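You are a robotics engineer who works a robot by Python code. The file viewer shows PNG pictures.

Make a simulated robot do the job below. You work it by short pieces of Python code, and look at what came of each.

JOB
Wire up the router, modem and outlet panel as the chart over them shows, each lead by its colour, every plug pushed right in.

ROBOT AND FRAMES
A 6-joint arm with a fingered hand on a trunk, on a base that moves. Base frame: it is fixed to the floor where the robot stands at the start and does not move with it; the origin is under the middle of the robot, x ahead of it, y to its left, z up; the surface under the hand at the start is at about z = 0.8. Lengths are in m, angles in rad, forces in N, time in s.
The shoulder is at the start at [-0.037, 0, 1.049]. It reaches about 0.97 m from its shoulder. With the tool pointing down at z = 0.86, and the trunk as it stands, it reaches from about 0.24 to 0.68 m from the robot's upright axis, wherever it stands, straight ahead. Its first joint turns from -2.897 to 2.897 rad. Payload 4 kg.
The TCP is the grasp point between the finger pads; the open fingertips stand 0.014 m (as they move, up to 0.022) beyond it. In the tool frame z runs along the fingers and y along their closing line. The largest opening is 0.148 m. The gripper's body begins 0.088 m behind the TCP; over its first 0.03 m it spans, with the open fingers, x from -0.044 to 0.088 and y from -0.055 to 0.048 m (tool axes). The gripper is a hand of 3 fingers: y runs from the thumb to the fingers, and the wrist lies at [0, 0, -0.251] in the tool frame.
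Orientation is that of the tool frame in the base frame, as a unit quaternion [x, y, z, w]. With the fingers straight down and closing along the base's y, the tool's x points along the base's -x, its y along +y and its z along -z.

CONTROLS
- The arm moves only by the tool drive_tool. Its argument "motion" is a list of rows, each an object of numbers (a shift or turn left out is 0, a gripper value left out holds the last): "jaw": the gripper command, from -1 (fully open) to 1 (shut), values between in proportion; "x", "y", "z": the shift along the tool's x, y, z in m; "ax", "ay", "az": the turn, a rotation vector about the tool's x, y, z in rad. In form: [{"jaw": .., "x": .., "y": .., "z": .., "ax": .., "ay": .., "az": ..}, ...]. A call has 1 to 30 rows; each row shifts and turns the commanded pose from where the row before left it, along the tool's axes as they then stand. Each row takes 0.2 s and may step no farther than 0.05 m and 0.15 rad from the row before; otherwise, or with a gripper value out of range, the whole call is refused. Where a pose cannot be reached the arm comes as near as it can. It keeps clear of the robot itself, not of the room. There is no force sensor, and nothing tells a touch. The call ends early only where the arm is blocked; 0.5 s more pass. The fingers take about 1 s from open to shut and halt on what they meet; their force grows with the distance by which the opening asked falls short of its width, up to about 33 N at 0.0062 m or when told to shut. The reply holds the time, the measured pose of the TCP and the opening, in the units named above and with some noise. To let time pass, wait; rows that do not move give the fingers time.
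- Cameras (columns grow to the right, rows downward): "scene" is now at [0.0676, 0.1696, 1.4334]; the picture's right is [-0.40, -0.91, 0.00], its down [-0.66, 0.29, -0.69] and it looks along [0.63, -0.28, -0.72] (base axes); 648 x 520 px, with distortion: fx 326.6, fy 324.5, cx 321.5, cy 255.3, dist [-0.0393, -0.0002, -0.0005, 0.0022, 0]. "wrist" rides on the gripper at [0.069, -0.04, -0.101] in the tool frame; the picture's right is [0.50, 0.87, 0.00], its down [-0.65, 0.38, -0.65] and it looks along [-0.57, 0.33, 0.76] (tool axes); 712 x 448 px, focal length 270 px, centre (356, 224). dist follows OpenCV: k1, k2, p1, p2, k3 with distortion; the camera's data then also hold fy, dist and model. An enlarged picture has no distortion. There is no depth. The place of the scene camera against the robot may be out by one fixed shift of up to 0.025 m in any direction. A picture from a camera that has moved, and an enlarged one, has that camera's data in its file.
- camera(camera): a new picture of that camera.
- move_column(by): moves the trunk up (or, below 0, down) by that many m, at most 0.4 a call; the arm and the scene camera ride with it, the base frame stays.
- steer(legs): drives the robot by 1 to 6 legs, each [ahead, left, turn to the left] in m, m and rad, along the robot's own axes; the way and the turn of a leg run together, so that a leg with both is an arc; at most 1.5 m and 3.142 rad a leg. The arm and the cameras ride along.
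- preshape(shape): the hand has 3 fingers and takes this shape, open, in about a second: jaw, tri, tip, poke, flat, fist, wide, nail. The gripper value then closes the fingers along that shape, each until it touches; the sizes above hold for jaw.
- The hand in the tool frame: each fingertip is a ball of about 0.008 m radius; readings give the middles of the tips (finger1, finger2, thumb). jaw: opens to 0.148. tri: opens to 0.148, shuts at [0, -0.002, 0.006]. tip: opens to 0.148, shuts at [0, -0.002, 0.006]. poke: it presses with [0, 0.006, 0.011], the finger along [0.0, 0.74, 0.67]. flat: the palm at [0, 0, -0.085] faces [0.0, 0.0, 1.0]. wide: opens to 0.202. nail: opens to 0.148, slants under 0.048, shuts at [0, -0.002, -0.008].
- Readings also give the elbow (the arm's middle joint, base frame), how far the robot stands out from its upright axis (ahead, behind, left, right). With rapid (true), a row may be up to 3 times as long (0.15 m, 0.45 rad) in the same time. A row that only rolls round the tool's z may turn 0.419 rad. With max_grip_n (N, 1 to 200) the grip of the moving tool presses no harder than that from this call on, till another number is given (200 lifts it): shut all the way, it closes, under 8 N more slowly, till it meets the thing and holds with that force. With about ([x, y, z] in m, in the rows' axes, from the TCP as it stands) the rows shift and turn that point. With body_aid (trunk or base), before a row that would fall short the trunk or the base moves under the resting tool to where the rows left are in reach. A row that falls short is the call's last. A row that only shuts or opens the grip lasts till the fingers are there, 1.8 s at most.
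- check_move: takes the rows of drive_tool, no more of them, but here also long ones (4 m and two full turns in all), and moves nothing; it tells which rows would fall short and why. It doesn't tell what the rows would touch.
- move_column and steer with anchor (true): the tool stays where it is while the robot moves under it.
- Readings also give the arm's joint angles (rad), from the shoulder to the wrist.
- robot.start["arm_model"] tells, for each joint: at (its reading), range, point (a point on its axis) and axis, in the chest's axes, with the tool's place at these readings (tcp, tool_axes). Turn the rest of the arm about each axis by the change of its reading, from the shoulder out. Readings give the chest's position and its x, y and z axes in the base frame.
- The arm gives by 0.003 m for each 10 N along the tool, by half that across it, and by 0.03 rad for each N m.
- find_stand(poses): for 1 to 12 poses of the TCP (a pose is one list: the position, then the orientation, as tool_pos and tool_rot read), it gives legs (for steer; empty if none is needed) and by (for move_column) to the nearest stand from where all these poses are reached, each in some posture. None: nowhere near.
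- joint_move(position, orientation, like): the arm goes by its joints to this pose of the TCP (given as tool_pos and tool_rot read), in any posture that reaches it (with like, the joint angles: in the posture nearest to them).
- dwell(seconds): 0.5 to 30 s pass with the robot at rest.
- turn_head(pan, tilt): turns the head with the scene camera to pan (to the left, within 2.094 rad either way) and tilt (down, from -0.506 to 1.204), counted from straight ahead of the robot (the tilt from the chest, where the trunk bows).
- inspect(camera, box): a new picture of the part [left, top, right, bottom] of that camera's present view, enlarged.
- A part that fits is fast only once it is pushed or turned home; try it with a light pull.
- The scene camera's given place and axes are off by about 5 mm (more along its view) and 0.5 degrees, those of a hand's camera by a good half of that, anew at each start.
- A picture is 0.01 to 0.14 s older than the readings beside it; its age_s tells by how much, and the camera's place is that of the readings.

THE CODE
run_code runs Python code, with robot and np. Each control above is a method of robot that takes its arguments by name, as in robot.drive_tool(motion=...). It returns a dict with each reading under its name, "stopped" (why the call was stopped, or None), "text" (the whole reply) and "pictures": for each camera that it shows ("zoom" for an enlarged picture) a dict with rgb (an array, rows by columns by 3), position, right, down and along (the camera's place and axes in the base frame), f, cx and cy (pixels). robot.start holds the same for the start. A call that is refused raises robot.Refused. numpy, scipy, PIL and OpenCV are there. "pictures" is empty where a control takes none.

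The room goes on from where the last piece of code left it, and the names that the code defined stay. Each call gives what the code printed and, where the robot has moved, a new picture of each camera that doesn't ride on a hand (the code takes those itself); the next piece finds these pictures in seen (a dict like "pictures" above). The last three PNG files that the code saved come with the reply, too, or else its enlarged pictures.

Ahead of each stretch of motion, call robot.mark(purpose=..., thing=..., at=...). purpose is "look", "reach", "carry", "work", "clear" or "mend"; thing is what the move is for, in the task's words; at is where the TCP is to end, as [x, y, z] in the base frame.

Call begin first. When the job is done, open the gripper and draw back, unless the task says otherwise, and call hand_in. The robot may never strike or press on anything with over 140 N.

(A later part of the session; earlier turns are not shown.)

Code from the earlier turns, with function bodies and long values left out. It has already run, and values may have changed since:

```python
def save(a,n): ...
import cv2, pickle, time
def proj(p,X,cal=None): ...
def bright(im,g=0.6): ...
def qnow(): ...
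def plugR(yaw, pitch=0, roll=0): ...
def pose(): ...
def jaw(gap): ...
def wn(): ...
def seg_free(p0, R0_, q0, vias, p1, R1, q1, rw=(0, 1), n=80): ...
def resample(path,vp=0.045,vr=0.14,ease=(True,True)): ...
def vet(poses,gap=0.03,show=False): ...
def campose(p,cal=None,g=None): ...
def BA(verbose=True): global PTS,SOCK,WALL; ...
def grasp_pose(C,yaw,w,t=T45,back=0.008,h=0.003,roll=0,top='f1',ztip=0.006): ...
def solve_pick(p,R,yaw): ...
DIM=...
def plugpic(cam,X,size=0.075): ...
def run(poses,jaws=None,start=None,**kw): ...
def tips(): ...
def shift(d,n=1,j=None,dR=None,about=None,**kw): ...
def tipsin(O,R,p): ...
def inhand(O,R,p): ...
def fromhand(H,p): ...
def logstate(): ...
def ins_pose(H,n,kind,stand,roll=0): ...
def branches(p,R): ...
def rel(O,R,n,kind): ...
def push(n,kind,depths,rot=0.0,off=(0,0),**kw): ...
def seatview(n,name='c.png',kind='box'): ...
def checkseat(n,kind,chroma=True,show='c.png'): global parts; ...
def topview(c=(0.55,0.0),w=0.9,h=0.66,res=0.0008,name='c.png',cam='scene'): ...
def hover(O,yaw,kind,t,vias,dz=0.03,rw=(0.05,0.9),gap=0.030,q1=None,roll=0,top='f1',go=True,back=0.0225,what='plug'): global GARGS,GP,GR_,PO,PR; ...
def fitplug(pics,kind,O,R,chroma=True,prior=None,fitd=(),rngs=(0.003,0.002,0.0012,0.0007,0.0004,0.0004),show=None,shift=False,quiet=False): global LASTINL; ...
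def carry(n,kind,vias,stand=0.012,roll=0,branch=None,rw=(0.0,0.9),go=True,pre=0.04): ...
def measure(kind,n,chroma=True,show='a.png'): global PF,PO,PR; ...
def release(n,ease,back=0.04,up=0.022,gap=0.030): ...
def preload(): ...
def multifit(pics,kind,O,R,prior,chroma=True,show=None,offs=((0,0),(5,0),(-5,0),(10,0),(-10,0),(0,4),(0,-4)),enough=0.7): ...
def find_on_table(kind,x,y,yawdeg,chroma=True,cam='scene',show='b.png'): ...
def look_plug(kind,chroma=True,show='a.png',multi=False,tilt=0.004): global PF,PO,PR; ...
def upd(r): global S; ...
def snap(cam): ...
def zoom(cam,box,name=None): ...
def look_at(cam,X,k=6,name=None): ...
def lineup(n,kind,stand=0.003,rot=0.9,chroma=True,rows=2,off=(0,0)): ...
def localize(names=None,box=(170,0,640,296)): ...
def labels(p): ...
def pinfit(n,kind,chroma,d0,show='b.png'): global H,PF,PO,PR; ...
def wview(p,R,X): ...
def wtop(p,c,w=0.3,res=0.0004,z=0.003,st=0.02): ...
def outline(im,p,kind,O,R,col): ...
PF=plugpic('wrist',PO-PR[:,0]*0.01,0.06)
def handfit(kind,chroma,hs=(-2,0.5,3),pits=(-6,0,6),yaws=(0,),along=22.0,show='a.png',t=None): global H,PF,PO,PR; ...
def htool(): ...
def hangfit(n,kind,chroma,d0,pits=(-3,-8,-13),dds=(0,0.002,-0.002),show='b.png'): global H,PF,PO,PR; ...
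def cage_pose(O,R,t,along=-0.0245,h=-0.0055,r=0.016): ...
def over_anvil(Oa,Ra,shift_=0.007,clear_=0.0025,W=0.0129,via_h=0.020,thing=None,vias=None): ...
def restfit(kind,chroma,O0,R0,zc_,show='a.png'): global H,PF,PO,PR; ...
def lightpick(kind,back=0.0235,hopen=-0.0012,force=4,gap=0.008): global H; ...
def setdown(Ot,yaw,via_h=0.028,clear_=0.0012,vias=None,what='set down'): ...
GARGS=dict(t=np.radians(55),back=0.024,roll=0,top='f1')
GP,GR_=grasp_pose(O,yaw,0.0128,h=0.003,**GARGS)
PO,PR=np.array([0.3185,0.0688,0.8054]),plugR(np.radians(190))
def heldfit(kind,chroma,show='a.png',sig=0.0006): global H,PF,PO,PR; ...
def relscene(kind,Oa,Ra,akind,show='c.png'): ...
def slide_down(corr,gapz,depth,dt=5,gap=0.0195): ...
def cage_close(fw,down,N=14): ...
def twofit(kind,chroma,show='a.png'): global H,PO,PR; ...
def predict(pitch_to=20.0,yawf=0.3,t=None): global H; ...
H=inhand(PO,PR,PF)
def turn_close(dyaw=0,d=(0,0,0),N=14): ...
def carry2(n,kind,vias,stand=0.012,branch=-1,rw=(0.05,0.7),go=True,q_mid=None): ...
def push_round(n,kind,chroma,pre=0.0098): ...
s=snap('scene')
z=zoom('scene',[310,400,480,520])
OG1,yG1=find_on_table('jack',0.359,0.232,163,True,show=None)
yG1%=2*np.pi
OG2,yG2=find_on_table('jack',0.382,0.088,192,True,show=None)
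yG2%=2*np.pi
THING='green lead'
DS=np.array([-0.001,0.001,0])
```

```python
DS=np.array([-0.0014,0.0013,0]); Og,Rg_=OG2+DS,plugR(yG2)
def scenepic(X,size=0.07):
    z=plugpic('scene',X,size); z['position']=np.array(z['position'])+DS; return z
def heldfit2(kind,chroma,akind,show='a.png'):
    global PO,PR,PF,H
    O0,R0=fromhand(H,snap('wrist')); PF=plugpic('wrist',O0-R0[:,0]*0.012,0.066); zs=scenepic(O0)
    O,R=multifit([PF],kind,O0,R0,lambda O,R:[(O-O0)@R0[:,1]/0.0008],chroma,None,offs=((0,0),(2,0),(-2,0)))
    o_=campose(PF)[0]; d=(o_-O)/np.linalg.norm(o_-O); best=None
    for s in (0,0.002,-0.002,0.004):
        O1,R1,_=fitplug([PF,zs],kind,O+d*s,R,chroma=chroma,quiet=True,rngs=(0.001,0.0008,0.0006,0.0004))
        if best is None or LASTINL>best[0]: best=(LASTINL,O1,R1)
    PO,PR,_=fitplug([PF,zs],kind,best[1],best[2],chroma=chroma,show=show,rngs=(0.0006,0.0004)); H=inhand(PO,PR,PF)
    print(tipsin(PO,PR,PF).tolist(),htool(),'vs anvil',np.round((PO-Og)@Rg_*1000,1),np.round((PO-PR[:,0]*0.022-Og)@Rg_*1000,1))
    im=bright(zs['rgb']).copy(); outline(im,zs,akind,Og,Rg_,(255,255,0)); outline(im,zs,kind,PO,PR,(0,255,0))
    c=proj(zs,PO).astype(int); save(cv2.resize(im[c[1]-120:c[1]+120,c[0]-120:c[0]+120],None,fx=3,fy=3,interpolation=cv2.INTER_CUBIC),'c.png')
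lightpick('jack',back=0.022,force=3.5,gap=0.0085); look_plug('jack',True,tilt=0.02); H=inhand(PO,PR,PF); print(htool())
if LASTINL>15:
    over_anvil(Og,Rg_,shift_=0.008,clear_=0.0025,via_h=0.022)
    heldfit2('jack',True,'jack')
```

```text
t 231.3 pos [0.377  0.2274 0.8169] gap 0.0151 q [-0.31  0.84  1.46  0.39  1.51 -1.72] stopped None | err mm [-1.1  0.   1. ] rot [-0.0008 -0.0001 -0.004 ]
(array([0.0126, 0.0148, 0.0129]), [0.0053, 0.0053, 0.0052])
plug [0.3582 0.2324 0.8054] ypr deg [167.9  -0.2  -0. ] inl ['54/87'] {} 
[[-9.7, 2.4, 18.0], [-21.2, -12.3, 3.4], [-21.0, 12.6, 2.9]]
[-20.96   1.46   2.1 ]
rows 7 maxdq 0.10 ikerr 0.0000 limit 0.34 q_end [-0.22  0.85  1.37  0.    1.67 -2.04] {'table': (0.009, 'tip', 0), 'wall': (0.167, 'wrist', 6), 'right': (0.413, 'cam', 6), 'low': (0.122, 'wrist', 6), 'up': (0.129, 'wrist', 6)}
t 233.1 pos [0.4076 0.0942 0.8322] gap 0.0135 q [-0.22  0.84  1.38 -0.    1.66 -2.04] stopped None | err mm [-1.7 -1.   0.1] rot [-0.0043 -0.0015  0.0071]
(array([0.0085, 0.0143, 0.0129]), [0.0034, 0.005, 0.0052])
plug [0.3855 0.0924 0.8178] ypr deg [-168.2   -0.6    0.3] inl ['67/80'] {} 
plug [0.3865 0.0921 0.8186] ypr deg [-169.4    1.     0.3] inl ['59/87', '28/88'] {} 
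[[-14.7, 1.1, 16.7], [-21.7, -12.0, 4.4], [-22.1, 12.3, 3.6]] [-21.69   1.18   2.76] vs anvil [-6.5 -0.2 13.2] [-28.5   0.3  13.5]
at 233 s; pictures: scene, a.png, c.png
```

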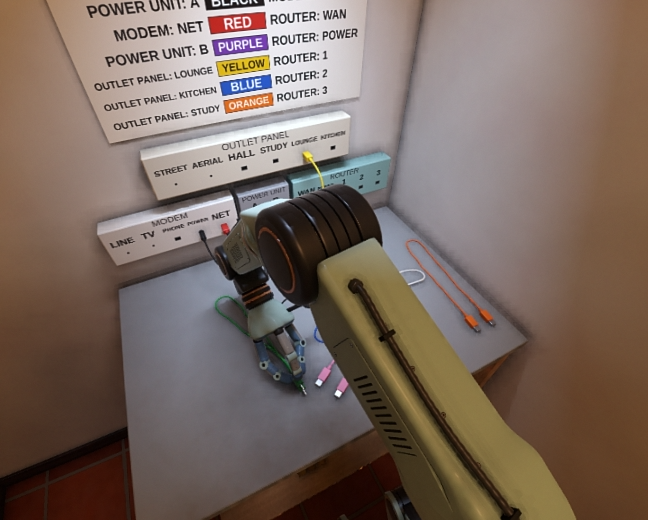

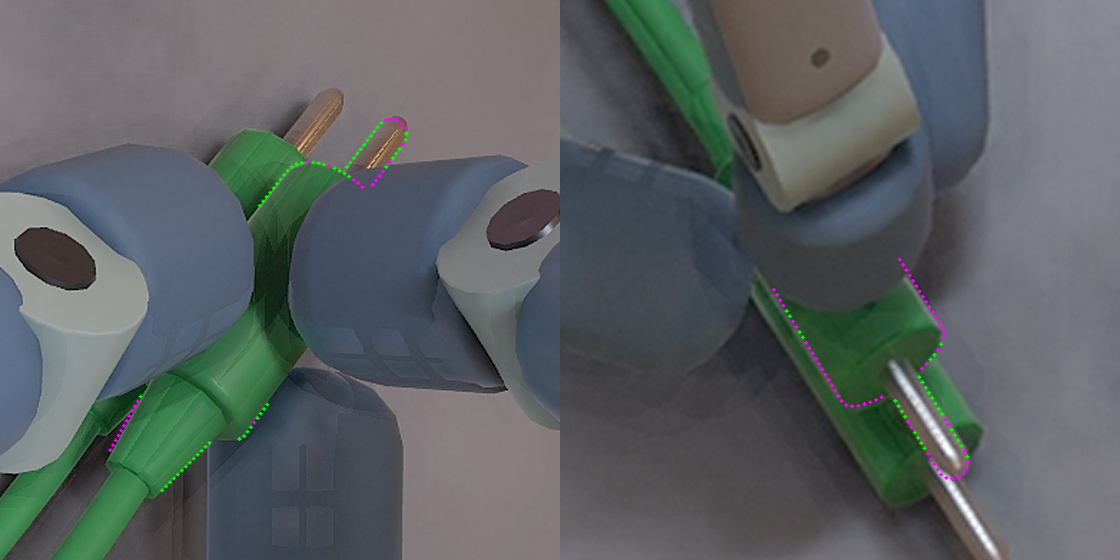

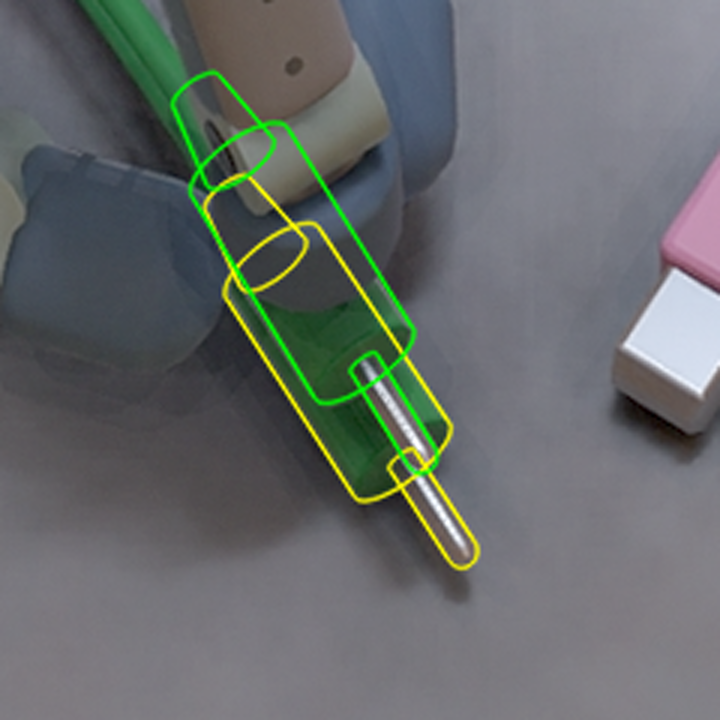

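```python
d0=slide_down((-0.0005,-0.0002),0.001,0.008,dt=3,gap=0.019)
def restfit(kind,chroma,O0,R0,zc_,show='a.png',yaws=(0,-10,10)):
    global PO,PR,PF,H
    PF=plugpic('wrist',O0-R0[:,0]*0.012,0.07); best=None; piv=O0-R0[:,0]*0.021
    pr=lambda O,R:[((O-R[:,0]*0.014)[2]-zc_)/0.0005]
    for yw in yaws:
        for a,b,pit in ((0,0,0),(0,2,0),(0,-2,0),(0,0,-7),(2.5,0,0)):
            Rg=R0@plugR(np.radians(yw),np.radians(pit)); O,R,d=fitplug([PF],kind,piv+Rg@[0.021+a*0.001,b*0.001,0],Rg,prior=pr,chroma=chroma,quiet=True,rngs=(0.002,0.0012,0.0007,0.0004))
            if best is None or LASTINL>best[0]: best=(LASTINL,O,R)
        if best[0]>60: break
    PO,PR,d=fitplug([PF],kind,best[1],best[2],prior=pr,chroma=chroma,show=show,rngs=(0.0007,0.0005,0.0004)); H=inhand(PO,PR,PF); print(tipsin(PO,PR,PF).tolist())
restfit('jack',True,PO+d0-[0,0,0.0008],PR,Og[2]+0.0127); relscene('jack',Og-DS,Rg_,'jack')
```

```text
t 234.2 pos [0.4098 0.0956 0.8249] gap 0.0182 q [-0.22  0.89  1.33  0.    1.71 -2.04] stopped None | err mm [1.3 1.  1.7] rot [ 0.0054 -0.0053 -0.0053]
(array([0.0128, 0.0173, 0.016 ]), [0.0044, 0.0064, 0.0056]) [-0.0011 -0.0004 -0.0011]
plug [0.3862 0.0896 0.8172] ypr deg [-165.5    1.8    0.4] inl ['84/119'] {} 
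[[-13.7, 0.0, 13.7], [-24.0, -15.3, -4.2], [-22.9, 14.4, -4.5]]
px per mm 9.096713830057164
at 234 s; pictures: scene, a.png, c.png
```

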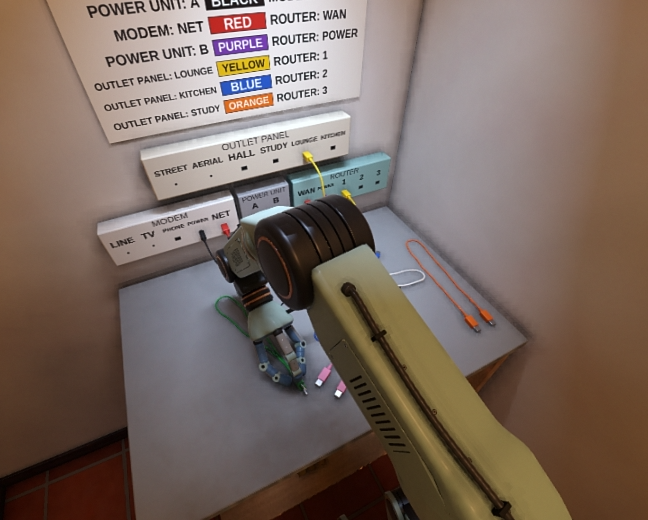

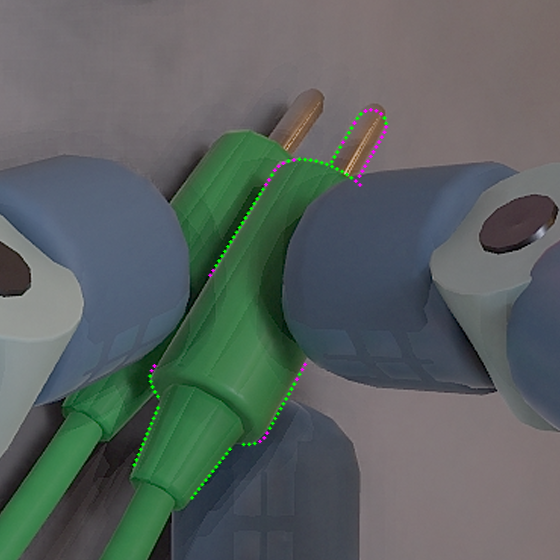

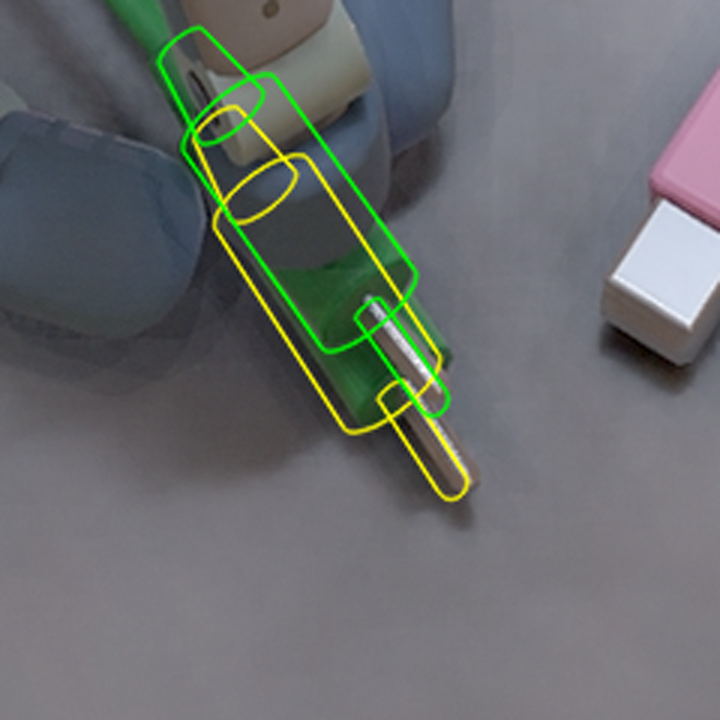

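```python
turn_close(0,(0,0,-0.0026))
handfit('jack',True,hs=(-5.5,),pits=(2,10),yaws=(-6,2,10),along=23); print(htool())
z=plugpic('scene',Og,0.08); save(bright(z['rgb']),'c.png')
```

```text
t 235.6 pos [0.4091 0.0964 0.8217] gap 0.0144 q [-0.22  0.9   1.33  0.    1.71 -2.04] stopped None
(array([0.0158, 0.0119, 0.0121]), [0.0047, 0.0043, 0.0053]) [-0.0009 -0.0013 -0.0012]
plug [0.3822 0.0906 0.8171] ypr deg [-167.7    4.7   -0.2] inl ['81/104'] {} 
tips in plug [[-15.1, -0.4, 13.6], [-25.9, -10.7, -4.0], [-24.8, 11.1, -5.2]] in-hand ypr [ 2.   4.3 -0.4]
[-25.17   0.41  -6.77]
at 236 s; pictures: scene, a.png, c.png
```

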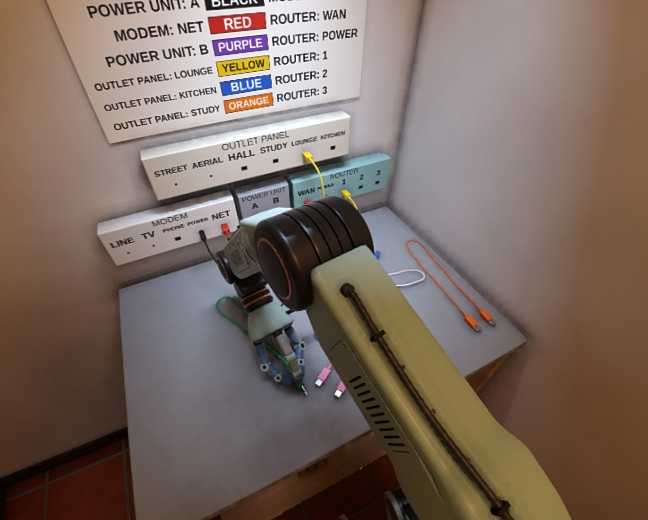

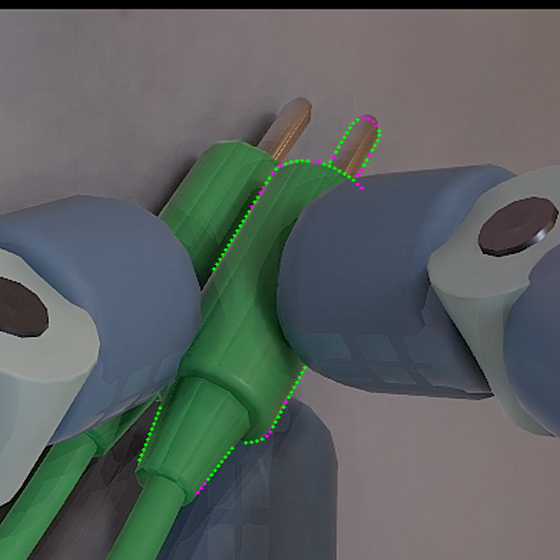

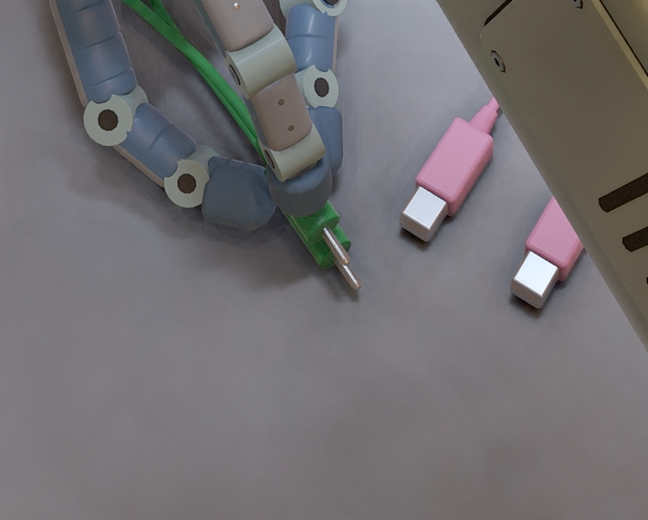

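```python
predict(); p,R=pose()
ip,iR=ins_pose(H,'LINE','jack',0.008); print([np.round(b,2) for b in branches(ip,iR)])
poses=carry('LINE','jack',[p+[0.004,0,0.04],np.array([0.50,0.2,0.97]),np.array([0.62,0.32,0.97])],stand=0.008,branch=-1,rw=(0.08,0.88),pre=0.035)
localize(); handfit('jack',True,hs=(-5.5,),pits=(12,19,26),yaws=(0,),along=24.5); print(htool()); rel(PO,PR,'LINE','jack')
save(bright(snap('wrist')['rgb']),'b.png')
```

```text
t_eff 60.3 -> 74.6
[array([-0.63,  0.82,  1.46,  0.86, -0.82,  0.43]), array([-0.63,  0.82,  1.46, -2.28,  0.82, -2.71])]
rows 30 maxdq 0.19 ikerr 0.0000 limit 0.30 q_end [-0.63  0.82  1.46  0.86 -0.82  0.43] {'table': (0.021, 'tip', 0), 'wall': (0.078, 'tip', 29), 'right': (0.413, 'cam', 1), 'low': (0.033, 'tip', 29), 'up': (0.123, 'wrist', 1)}
t 242.7 pos [0.7266 0.3599 0.9242] gap 0.0131 q [-0.64  0.82  1.47  0.85 -0.82  0.44] stopped None | err mm [-2.3  0.5 -1.3] rot [0.0001 0.0004 0.0039]
reading-cam base [ 0.5 -2.7  0.1] tool [-1.2  2.4  0.3] rot [ 0.8 -2.  -1.6]
(array([0.0109, 0.0118, 0.0121]), [0.0034, 0.0052, 0.0053])
loc ['LINE', 'PHONE'] 11 [ 0.61 -1.57  0.32  1.81 -0.35  0.14] rms mm 0.04
plug [0.7548 0.3633 0.9216] ypr deg [4.9 0.6 0.3] inl ['61/77'] {} 
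tips in plug [[-22.1, 0.5, 12.1], [-24.8, -10.7, -3.8], [-24.2, 10.8, -4.4]] in-hand ypr [ 1.9 19.1  0.6]
[-24.2    0.07  -5.81]
tip vs LINE (in,left,up) mm [-10.23   3.09  -3.37] ypr [1.6 0.6 0.3]
at 243 s; pictures: scene, a.png, b.png
```

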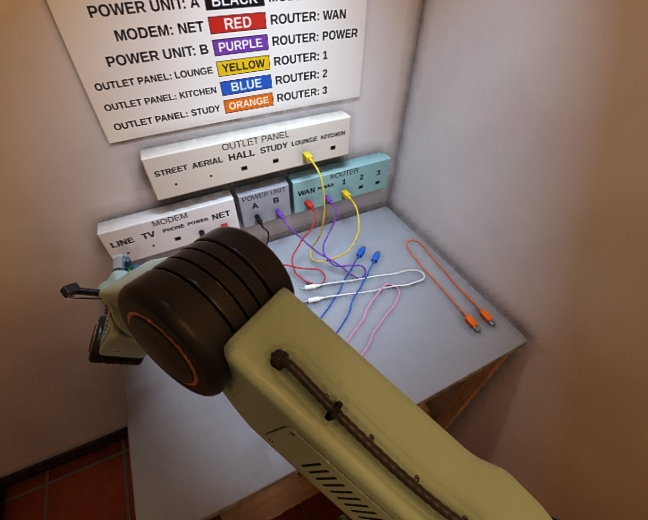

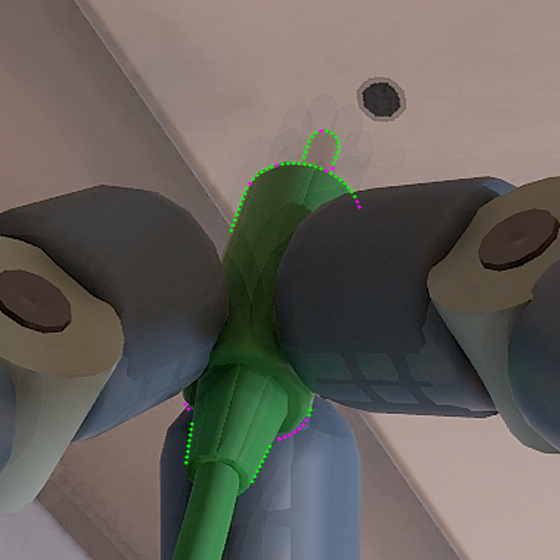

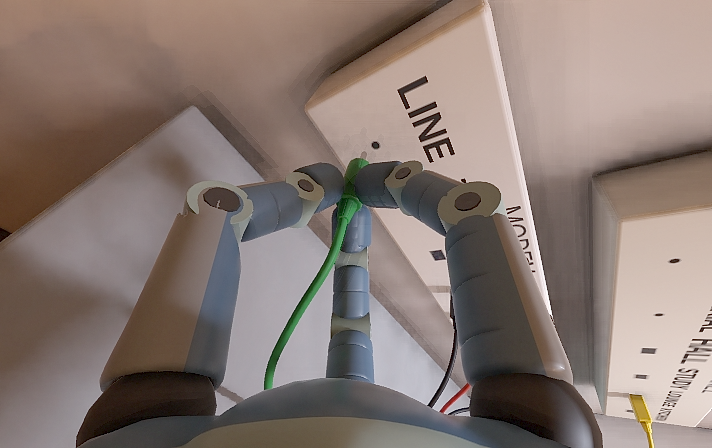

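```python
e=lineup('LINE','jack',stand=0.0015,rot=1.0,chroma=True,rows=2); print(htool())
```

```text
t 243.5 pos [0.7358 0.3598 0.9267] gap 0.0133 q [-0.64  0.84  1.43  0.89 -0.82  0.4 ] stopped None | err mm [ 0.3  0.1 -0.6] rot [-0.0036  0.0005  0.0044]
(array([0.0109, 0.0118, 0.0121]), [0.0034, 0.0052, 0.0053])
loc ['PHONE'] 9 [ 0.38 -1.56  0.72  0.13 -0.14 -0.02] rms mm 0.02
plug [0.7637 0.3623 0.9255] ypr deg [3.7 0.2 0. ] inl ['51/77'] {} 
tip vs LINE (in,left,up) mm [-1.43  1.28  0.64] ypr [0.4 0.2 0. ]
[[-22.0, 0.5, 11.9], [-24.7, -10.7, -3.9], [-24.1, 10.8, -4.5]]
[-24.06   0.06  -5.93]
at 244 s; pictures: scene, a.png, c.png
```

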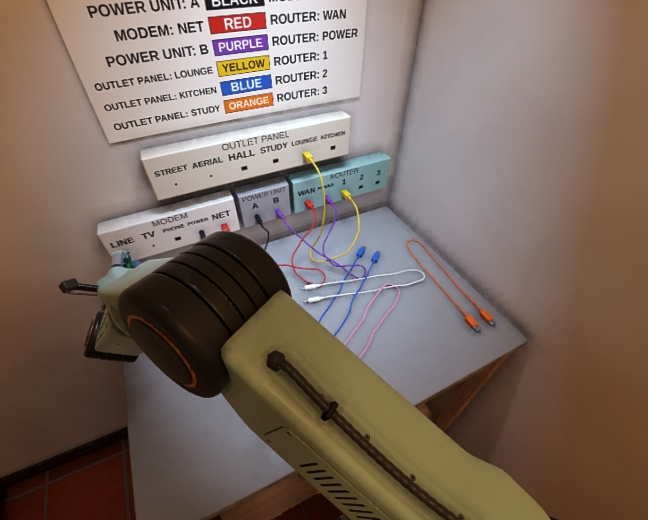

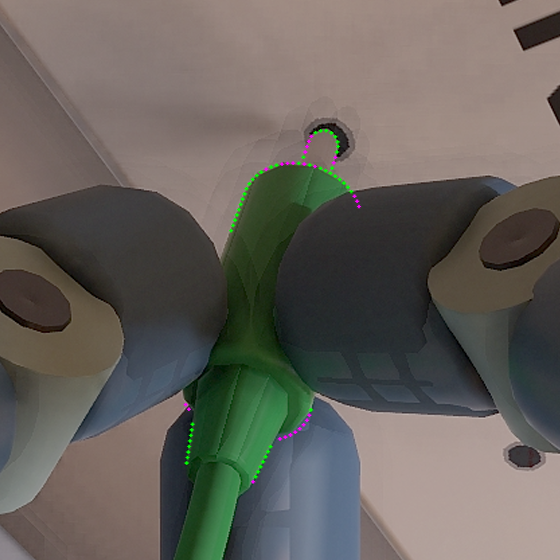

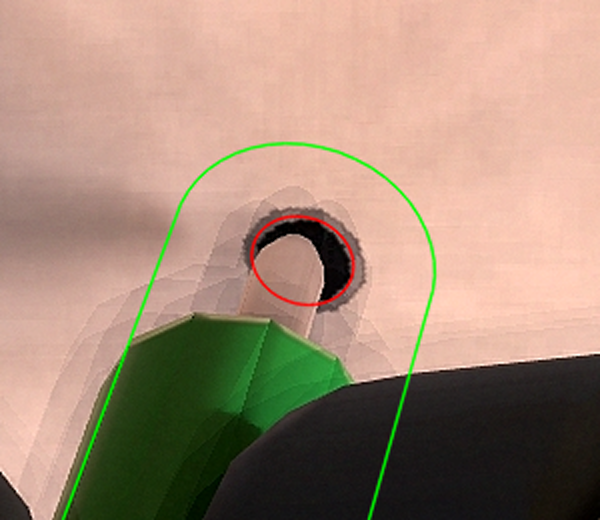

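```python
push('LINE','jack',[-0.001,0.0015,0.0045],rot=0.3); print(tips(),preload()); e=measure('jack','LINE',True); seatview('LINE',kind='jack'); print(htool())
```

```text
t 244.4 pos [0.7407 0.3594 0.9269] gap 0.0133 q [-0.63  0.85  1.41  0.88 -0.81  0.4 ] stopped None | err mm [-0.9 -0.5 -0.3] rot [-0.0011  0.0012  0.0006]
(array([0.0109, 0.0118, 0.0121]), [0.0034, 0.0052, 0.0053]) [-0.0002 -0.0004 -0.0008]
loc ['TV', 'PHONE'] 9 [ 0.59 -2.08 -0.    0.37 -0.03 -0.08] rms mm 0.02
plug [0.7688 0.3608 0.9244] ypr deg [3.  0.4 0.1] inl ['45/63'] {} 
tip vs LINE (in,left,up) mm [ 3.61 -0.69 -0.57] ypr [-0.3  0.4  0.1]
[-24.24  -0.03  -5.98]
at 244 s; pictures: scene, a.png, c.png
```

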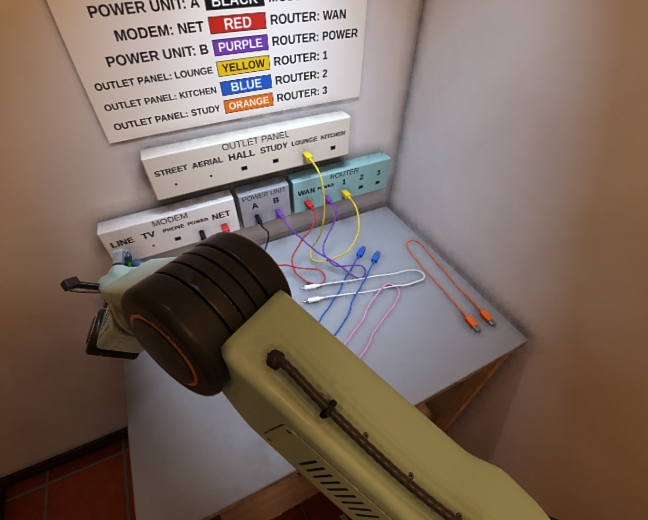

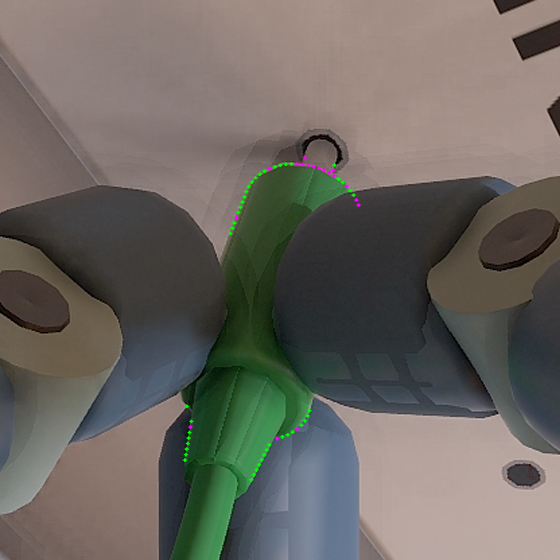

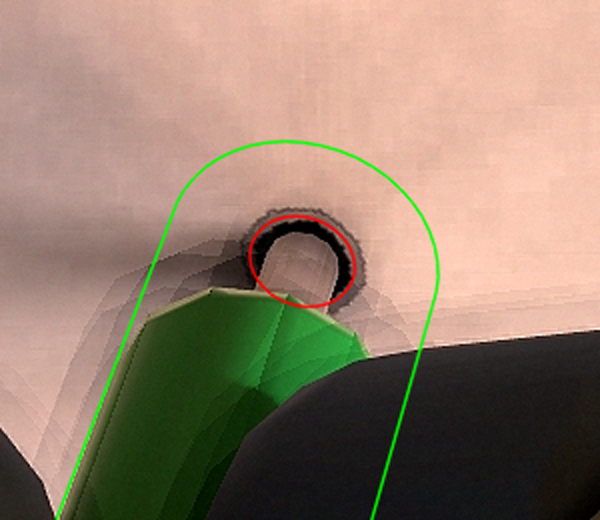

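```python
upd(robot.drive_tool(motion=shift(wn()*0.004,1))); print(preload()); localize(); e=hangfit('LINE','jack',True,0.008,pits=(0,),dds=(0,0.002,-0.002),show=None)
d=0.014-e[0]+0.0085-max(preload()[0],0)
upd(robot.drive_tool(motion=shift(wn()*d,3))); print(tips(),preload()); localize(); hangfit('LINE','jack',True,0.0008,pits=(0,2.5,-2.5),dds=(0,0.002)); seatview('LINE',kind='jack');
```

```text
[ 0.0006 -0.0004  0.0003]
loc ['TV', 'PHONE'] 9 [-1.18 -1.03  0.24  0.02  0.14 -0.86] rms mm 0.05
plug [0.7704 0.3618 0.9253] ypr deg [ 1.4  2.3 -0. ] inl ['43/58'] {} 
face mm [-8.71  0.24  0.44]
[[-20.5, -1.0, 10.5], [-23.6, -12.3, -5.6], [-22.3, 9.3, -6.0]]
tip vs LINE (in,left,up) mm [ 5.27 -0.23 -0.13] ypr [-1.9  2.3 -0. ]
(array([0.011 , 0.0107, 0.0123]), [0.0026, 0.0042, 0.0034]) [ 0.0069 -0.0018 -0.0004]
loc ['TV', 'PHONE'] 7 [-0.21 -1.53  1.57  1.44  0.02 -0.41] rms mm 0.05
plug [0.7798 0.3621 0.9249] ypr deg [2.5 0.5 0. ] inl ['34/37'] {} 
face mm [ 0.69  0.04 -0.  ]
[[-20.9, 0.2, 12.4], [-23.7, -8.8, -4.4], [-24.3, 10.6, -4.5]]
tip vs LINE (in,left,up) mm [14.68 -0.16 -0.13] ypr [-0.8  0.5  0. ]
at 246 s; pictures: scene, b.png, c.png
```

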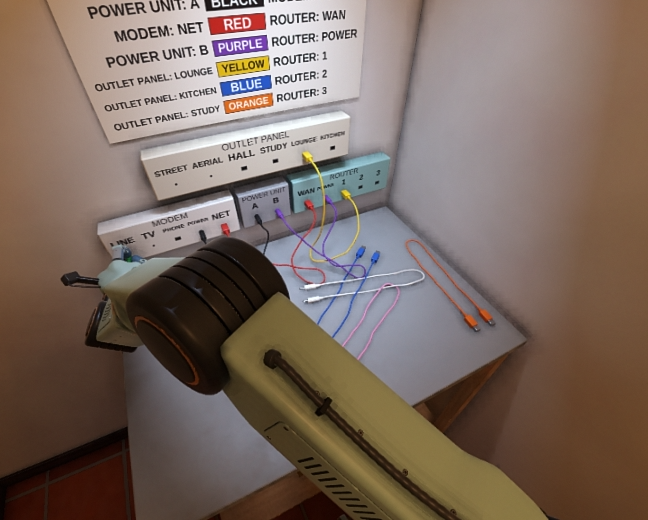

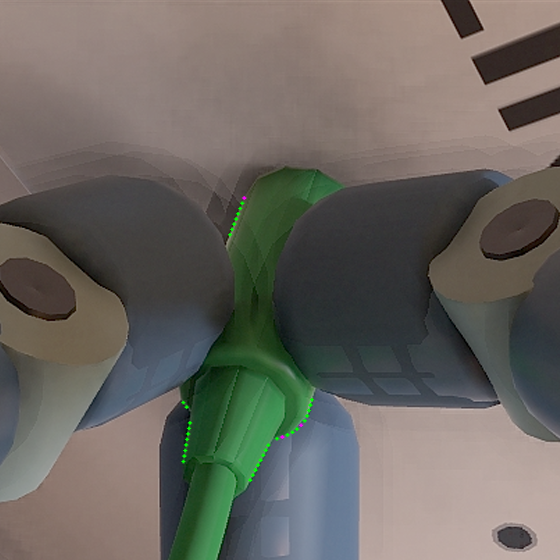

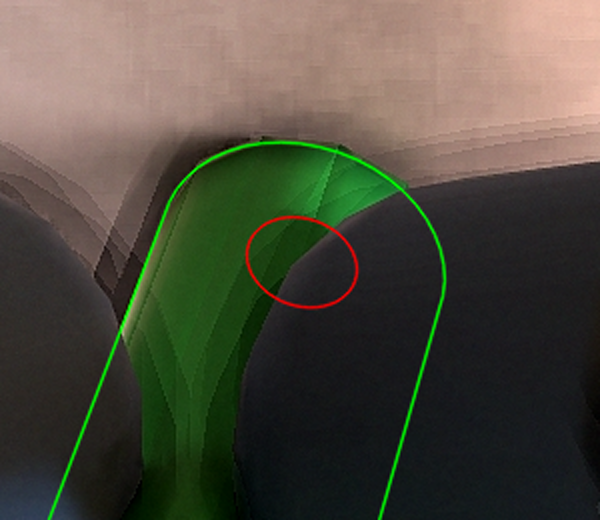

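```python
release('LINE',0.0088,gap=0.026); checkseat('LINE','jack',True,show='b.png'); save(bright(look_at('wrist',SOCK['LINE']-wn()*0.012,6)['rgb']),'a.png')
topview((0.50,0.12),0.60,0.54,0.0006,'c.png')
```

```text
t 248.6 pos [0.7119 0.3579 0.9503] gap 0.0278 q [-0.66  0.76  1.52  0.9  -0.85  0.4 ] stopped None
(array([0.0201, 0.0209, 0.0208]), [0.005, 0.0056, 0.0051])
loc ['TV', 'PHONE'] 14 [ 0.82 -0.53  1.09  0.13 -0.24  0.17] rms mm 0.02
plug [0.7809 0.3619 0.9248] ypr deg [ 3.9 -0.5 -0. ] inl ['65/67'] {} 
SEAT LINE front face (in,left,up) mm [ 1.73 -0.27 -0.06]
at 249 s; pictures: scene, b.png, a.png, c.png
```

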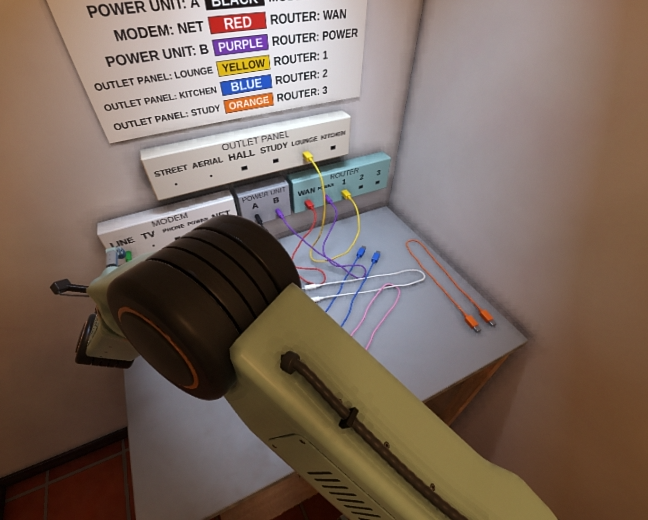

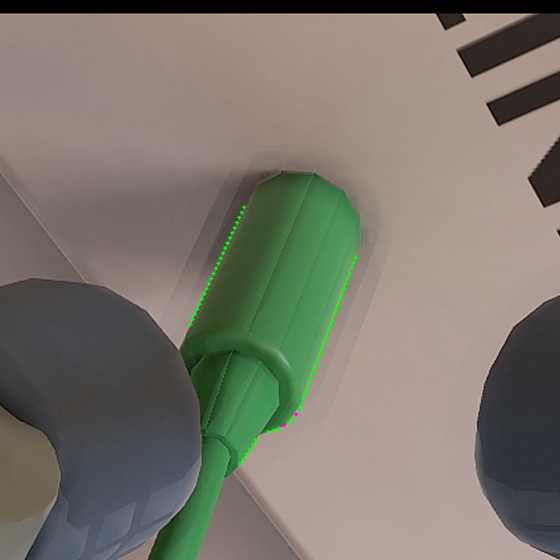

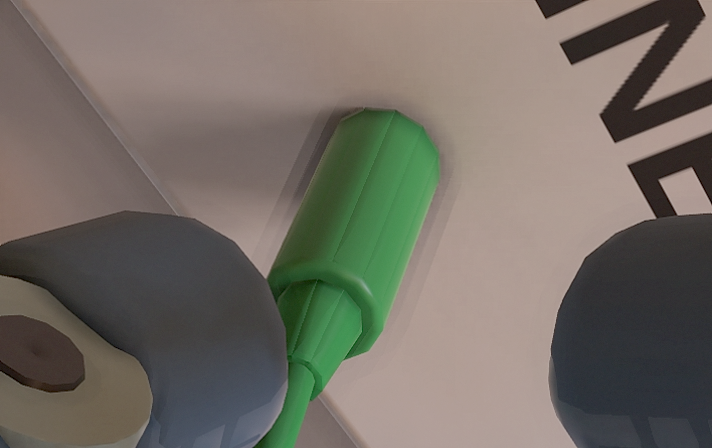

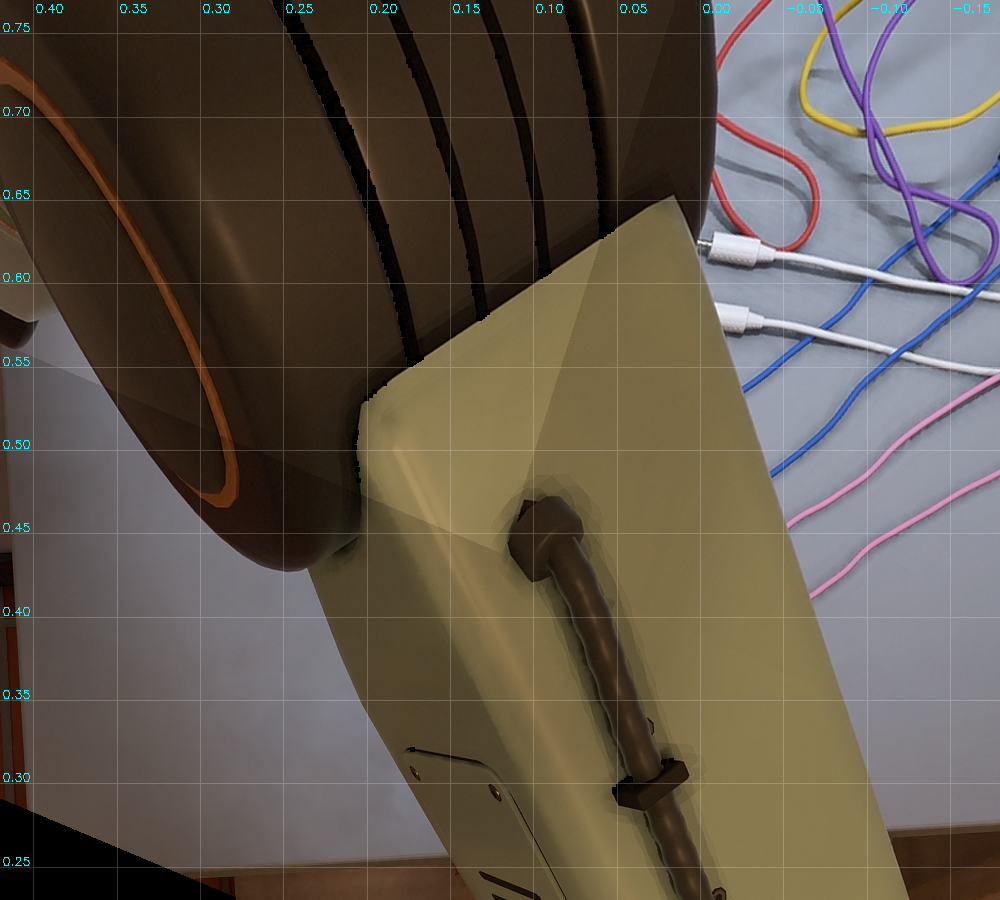

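```python
def approach(O,yaw,kind,t,vias,zstop=0.90,gap=0.026,what='plug',**kw):
    poses=hover(O,yaw,kind,t,vias,dz=0.012,gap=gap,go=False,**kw)
    k=max(i for i,(p,R) in enumerate(poses) if p[2]>=zstop)
    robot.mark(purpose='reach',thing=THING+', '+what,at=GP.tolist()); run(poses[:k+1],[jaw(gap)]*(k+1)); logstate()
approach(np.array([0.39,0.11,0.8054]),np.radians(198),'jack',53,[np.array([0.62,0.31,1.01]),np.array([0.48,0.18,0.96])],zstop=0.885,what='second plug',rw=(0.05,0.8))
topview((0.50,0.12),0.60,0.54,0.0006,'c.png'); save(bright(snap('wrist')['rgb']),'a.png')
```

```text
rows 32 maxdq 0.18 ikerr 0.0000 limit 0.31 q_end [-0.3   0.87  1.33 -0.05  1.69 -2.07] {'table': (0.011, 'tip', 31), 'wall': (0.103, 'tip', 0), 'right': (0.436, 'fore', 18), 'low': (0.058, 'tip', 0), 'up': (0.125, 'tip', 1)}
t 254.8 pos [0.4285 0.1338 0.9068] gap 0.0279 q [-0.32  0.68  1.37 -0.04  1.68 -2.06] stopped None | err mm [ 0.1  1.1 -2.3] rot [ 0.0022 -0.0002 -0.0022]
reading-cam base [-2.5 -0.5  0.5] tool [1.7 1.3 1.4] rot [-0.6 -0.6  0.3]
at 255 s; pictures: scene, c.png, a.png
```

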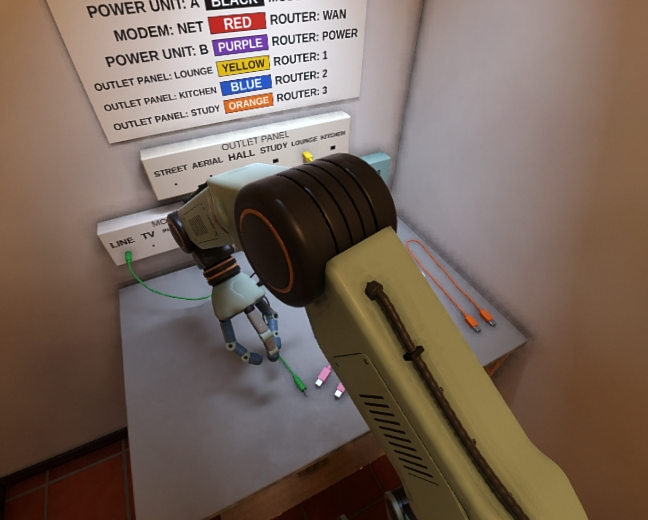

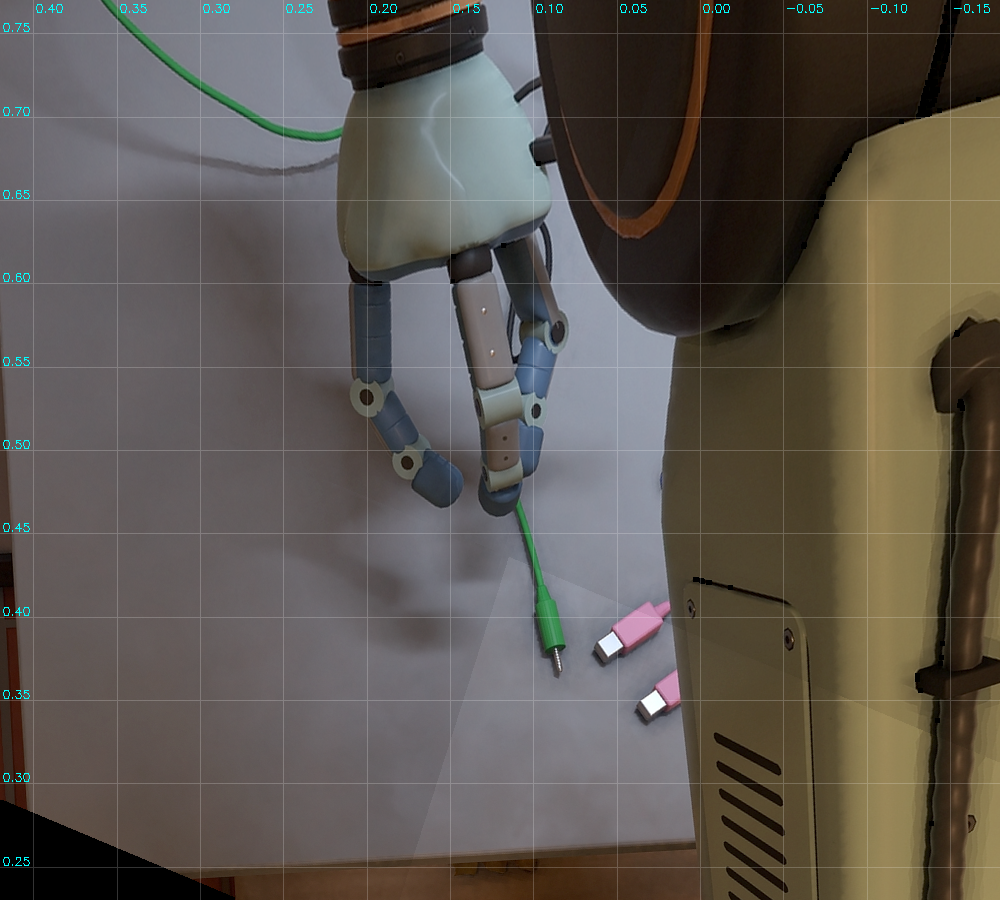

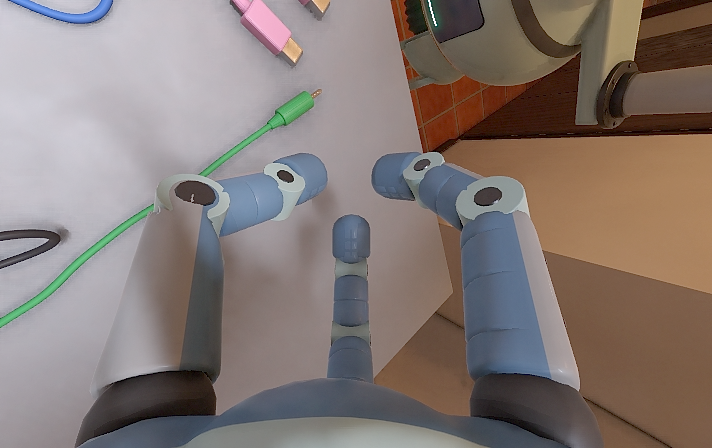

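```python
OG2,yG2=find_on_table('jack',0.381,0.087,192,True,cam='wrist',show=None); yG2%=2*np.pi
OK1,yK1=find_on_table('box',0.385,0.05,125,True,cam='wrist',show='c.png')
OK1s,yK1s=find_on_table('box',0.385,0.05,125,True,cam='scene',show=None); OG2s,_=find_on_table('jack',0.381,0.087,192,True,show=None)
print(OK1-OK1s,OG2-OG2s)
def hover2(O,yaw,kind,t,back=0.022,dz=0.012,gap=0.026,vias=(),vp=0.04):
    global GP,GR_,GARGS,PO,PR
    GARGS=dict(t=np.radians(t),back=back,roll=0,top='f1'); GP,GR_=grasp_pose(O,yaw,DIM[kind]['W'],h=0.003,**GARGS); hp=GP+[0,0,dz]
    q1,e=solve_pick(hp,GR_,yaw); p,R=pose(); vias=list(vias) or [hp+(p-hp)*[0.2,0.2,0.4]]
    poses=resample(seg_free(p,R,qnow(),vias,hp,GR_,q1,rw=(0,0.85)),vp=vp); q=vet(poses)
    if np.abs(q-q1).max()>0.05: print('BRANCH MISMATCH',q1); return
    run(poses,[jaw(gap)]*len(poses)); PO,PR=np.array(O),plugR(yaw)
hover2(OG2,yG2,'jack',51,back=0.0225); look_plug('jack',True)
```

```text
plug [0.3801 0.0879 0.8054] ypr deg [-166.7    0.    -0. ] inl ['101/184'] {} 
plug [0.3849 0.0511 0.8053] ypr deg [125.   0.  -0.] inl ['210/239'] {} 
plug [0.3845 0.0505 0.8053] ypr deg [124.7   0.   -0. ] inl ['98/171'] {} 
plug [0.3796 0.0873 0.8054] ypr deg [-166.8    0.     0. ] inl ['75/164'] {} 
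[0.0004 0.0006 0.0001] [ 0.0005  0.0006 -0.    ]
rows 5 maxdq 0.04 ikerr 0.0000 limit 0.33 q_end [-0.24  0.81  1.43 -0.03  1.61 -2.06] {'table': (0.011, 'tip', 4), 'wall': (0.178, 'wrist', 0), 'right': (0.414, 'cam', 4), 'low': (0.136, 'wrist', 4), 'up': (0.133, 'wrist', 0)}
t 256.1 pos [0.4008 0.0933 0.83  ] gap 0.0279 q [-0.23  0.81  1.45 -0.03  1.6  -2.06] stopped None | err mm [-0.7  0.4 -0.7] rot [-0.0031 -0.005  -0.0026]
plug [0.378  0.088  0.8053] ypr deg [-167.1   -0.     0. ] inl ['108/142'] {} 
[[-6.3, 0.1, 36.9], [-25.6, -17.1, 12.3], [-25.1, 18.9, 13.8]]
at 256 s; pictures: scene, c.png, a.png
```

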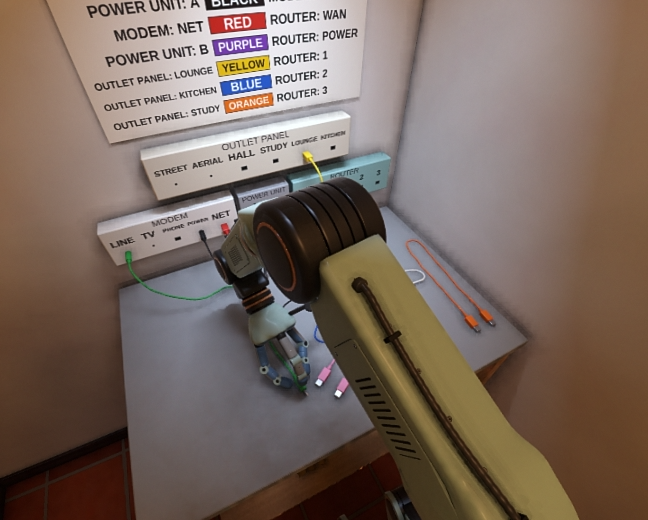

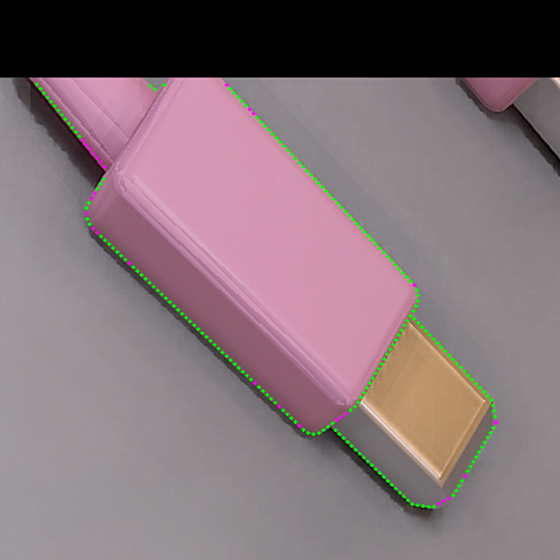

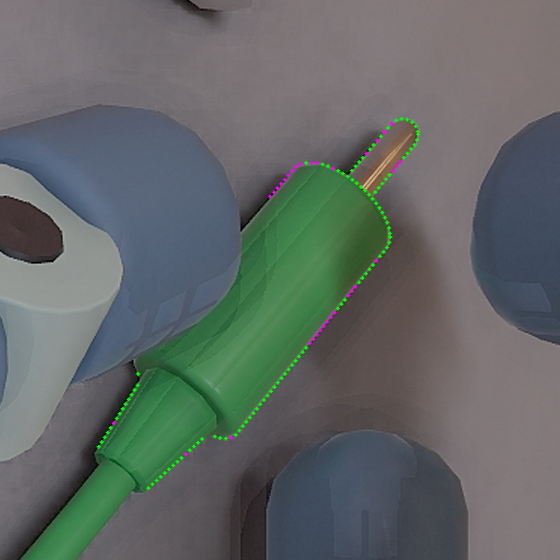

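```python
DS=np.array([-0.0005,0.0006,0]); Og,Rg_=OK1s+DS,plugR(np.radians(124.9))
lightpick('jack',back=0.0232,force=3.5,gap=0.0085); look_plug('jack',True,tilt=0.02); H=inhand(PO,PR,PF); print(htool())
if LASTINL>15:
    over_anvil(Og,Rg_,shift_=0.0118,clear_=0.0028,W=0.0127,via_h=0.023)
    heldfit2('jack',True,'box')
```

```text
t 257.6 pos [0.3994 0.0942 0.8178] gap 0.0162 q [-0.24  0.84  1.43 -0.02  1.59 -2.06] stopped None | err mm [-0.4  1.2  2.1] rot [-0.0045  0.0058  0.0049]
(array([0.0121, 0.0161, 0.0127]), [0.0039, 0.0047, 0.0048])
plug [0.3767 0.0898 0.8054] ypr deg [-165.1    0.1   -0. ] inl ['71/100'] {} 
[[-13.0, 1.3, 18.5], [-24.6, -12.9, 3.3], [-23.4, 12.9, 3.7]]
[-23.21   1.81   2.33]
rows 12 maxdq 0.07 ikerr 0.0000 limit 0.42 q_end [ 0.28  0.67  1.77  0.59  1.35 -1.78] {'table': (0.01, 'tip', 0), 'wall': (0.183, 'wrist', 0), 'right': (0.201, 'wrist', 11), 'low': (0.138, 'wrist', 0), 'up': (0.143, 'wrist', 1)}
t 260.5 pos [0.4032 0.0231 0.8322] gap 0.0145 q [ 0.28  0.67  1.77  0.59  1.35 -1.78] stopped None | err mm [ 0.4  2.1 -0. ] rot [-0.0024  0.0034  0.0008]
(array([0.0118, 0.015 , 0.0127]), [0.0036, 0.0053, 0.0048])
plug [0.3894 0.0441 0.8202] ypr deg [127.7  -3.2  -0. ] inl ['82/92'] {} 
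plug [0.3893 0.0438 0.8205] ypr deg [128.   -3.5  -0. ] inl ['72/91', '50/92'] {} 
[[-13.5, 0.7, 19.4], [-25.3, -11.6, 5.1], [-23.7, 13.3, 5.3]] [-24.19   2.17   3.99] vs anvil [-9.  -0.2 15.3] [-30.9  -1.4  13.9]
at 260 s; pictures: scene, a.png, c.png
```

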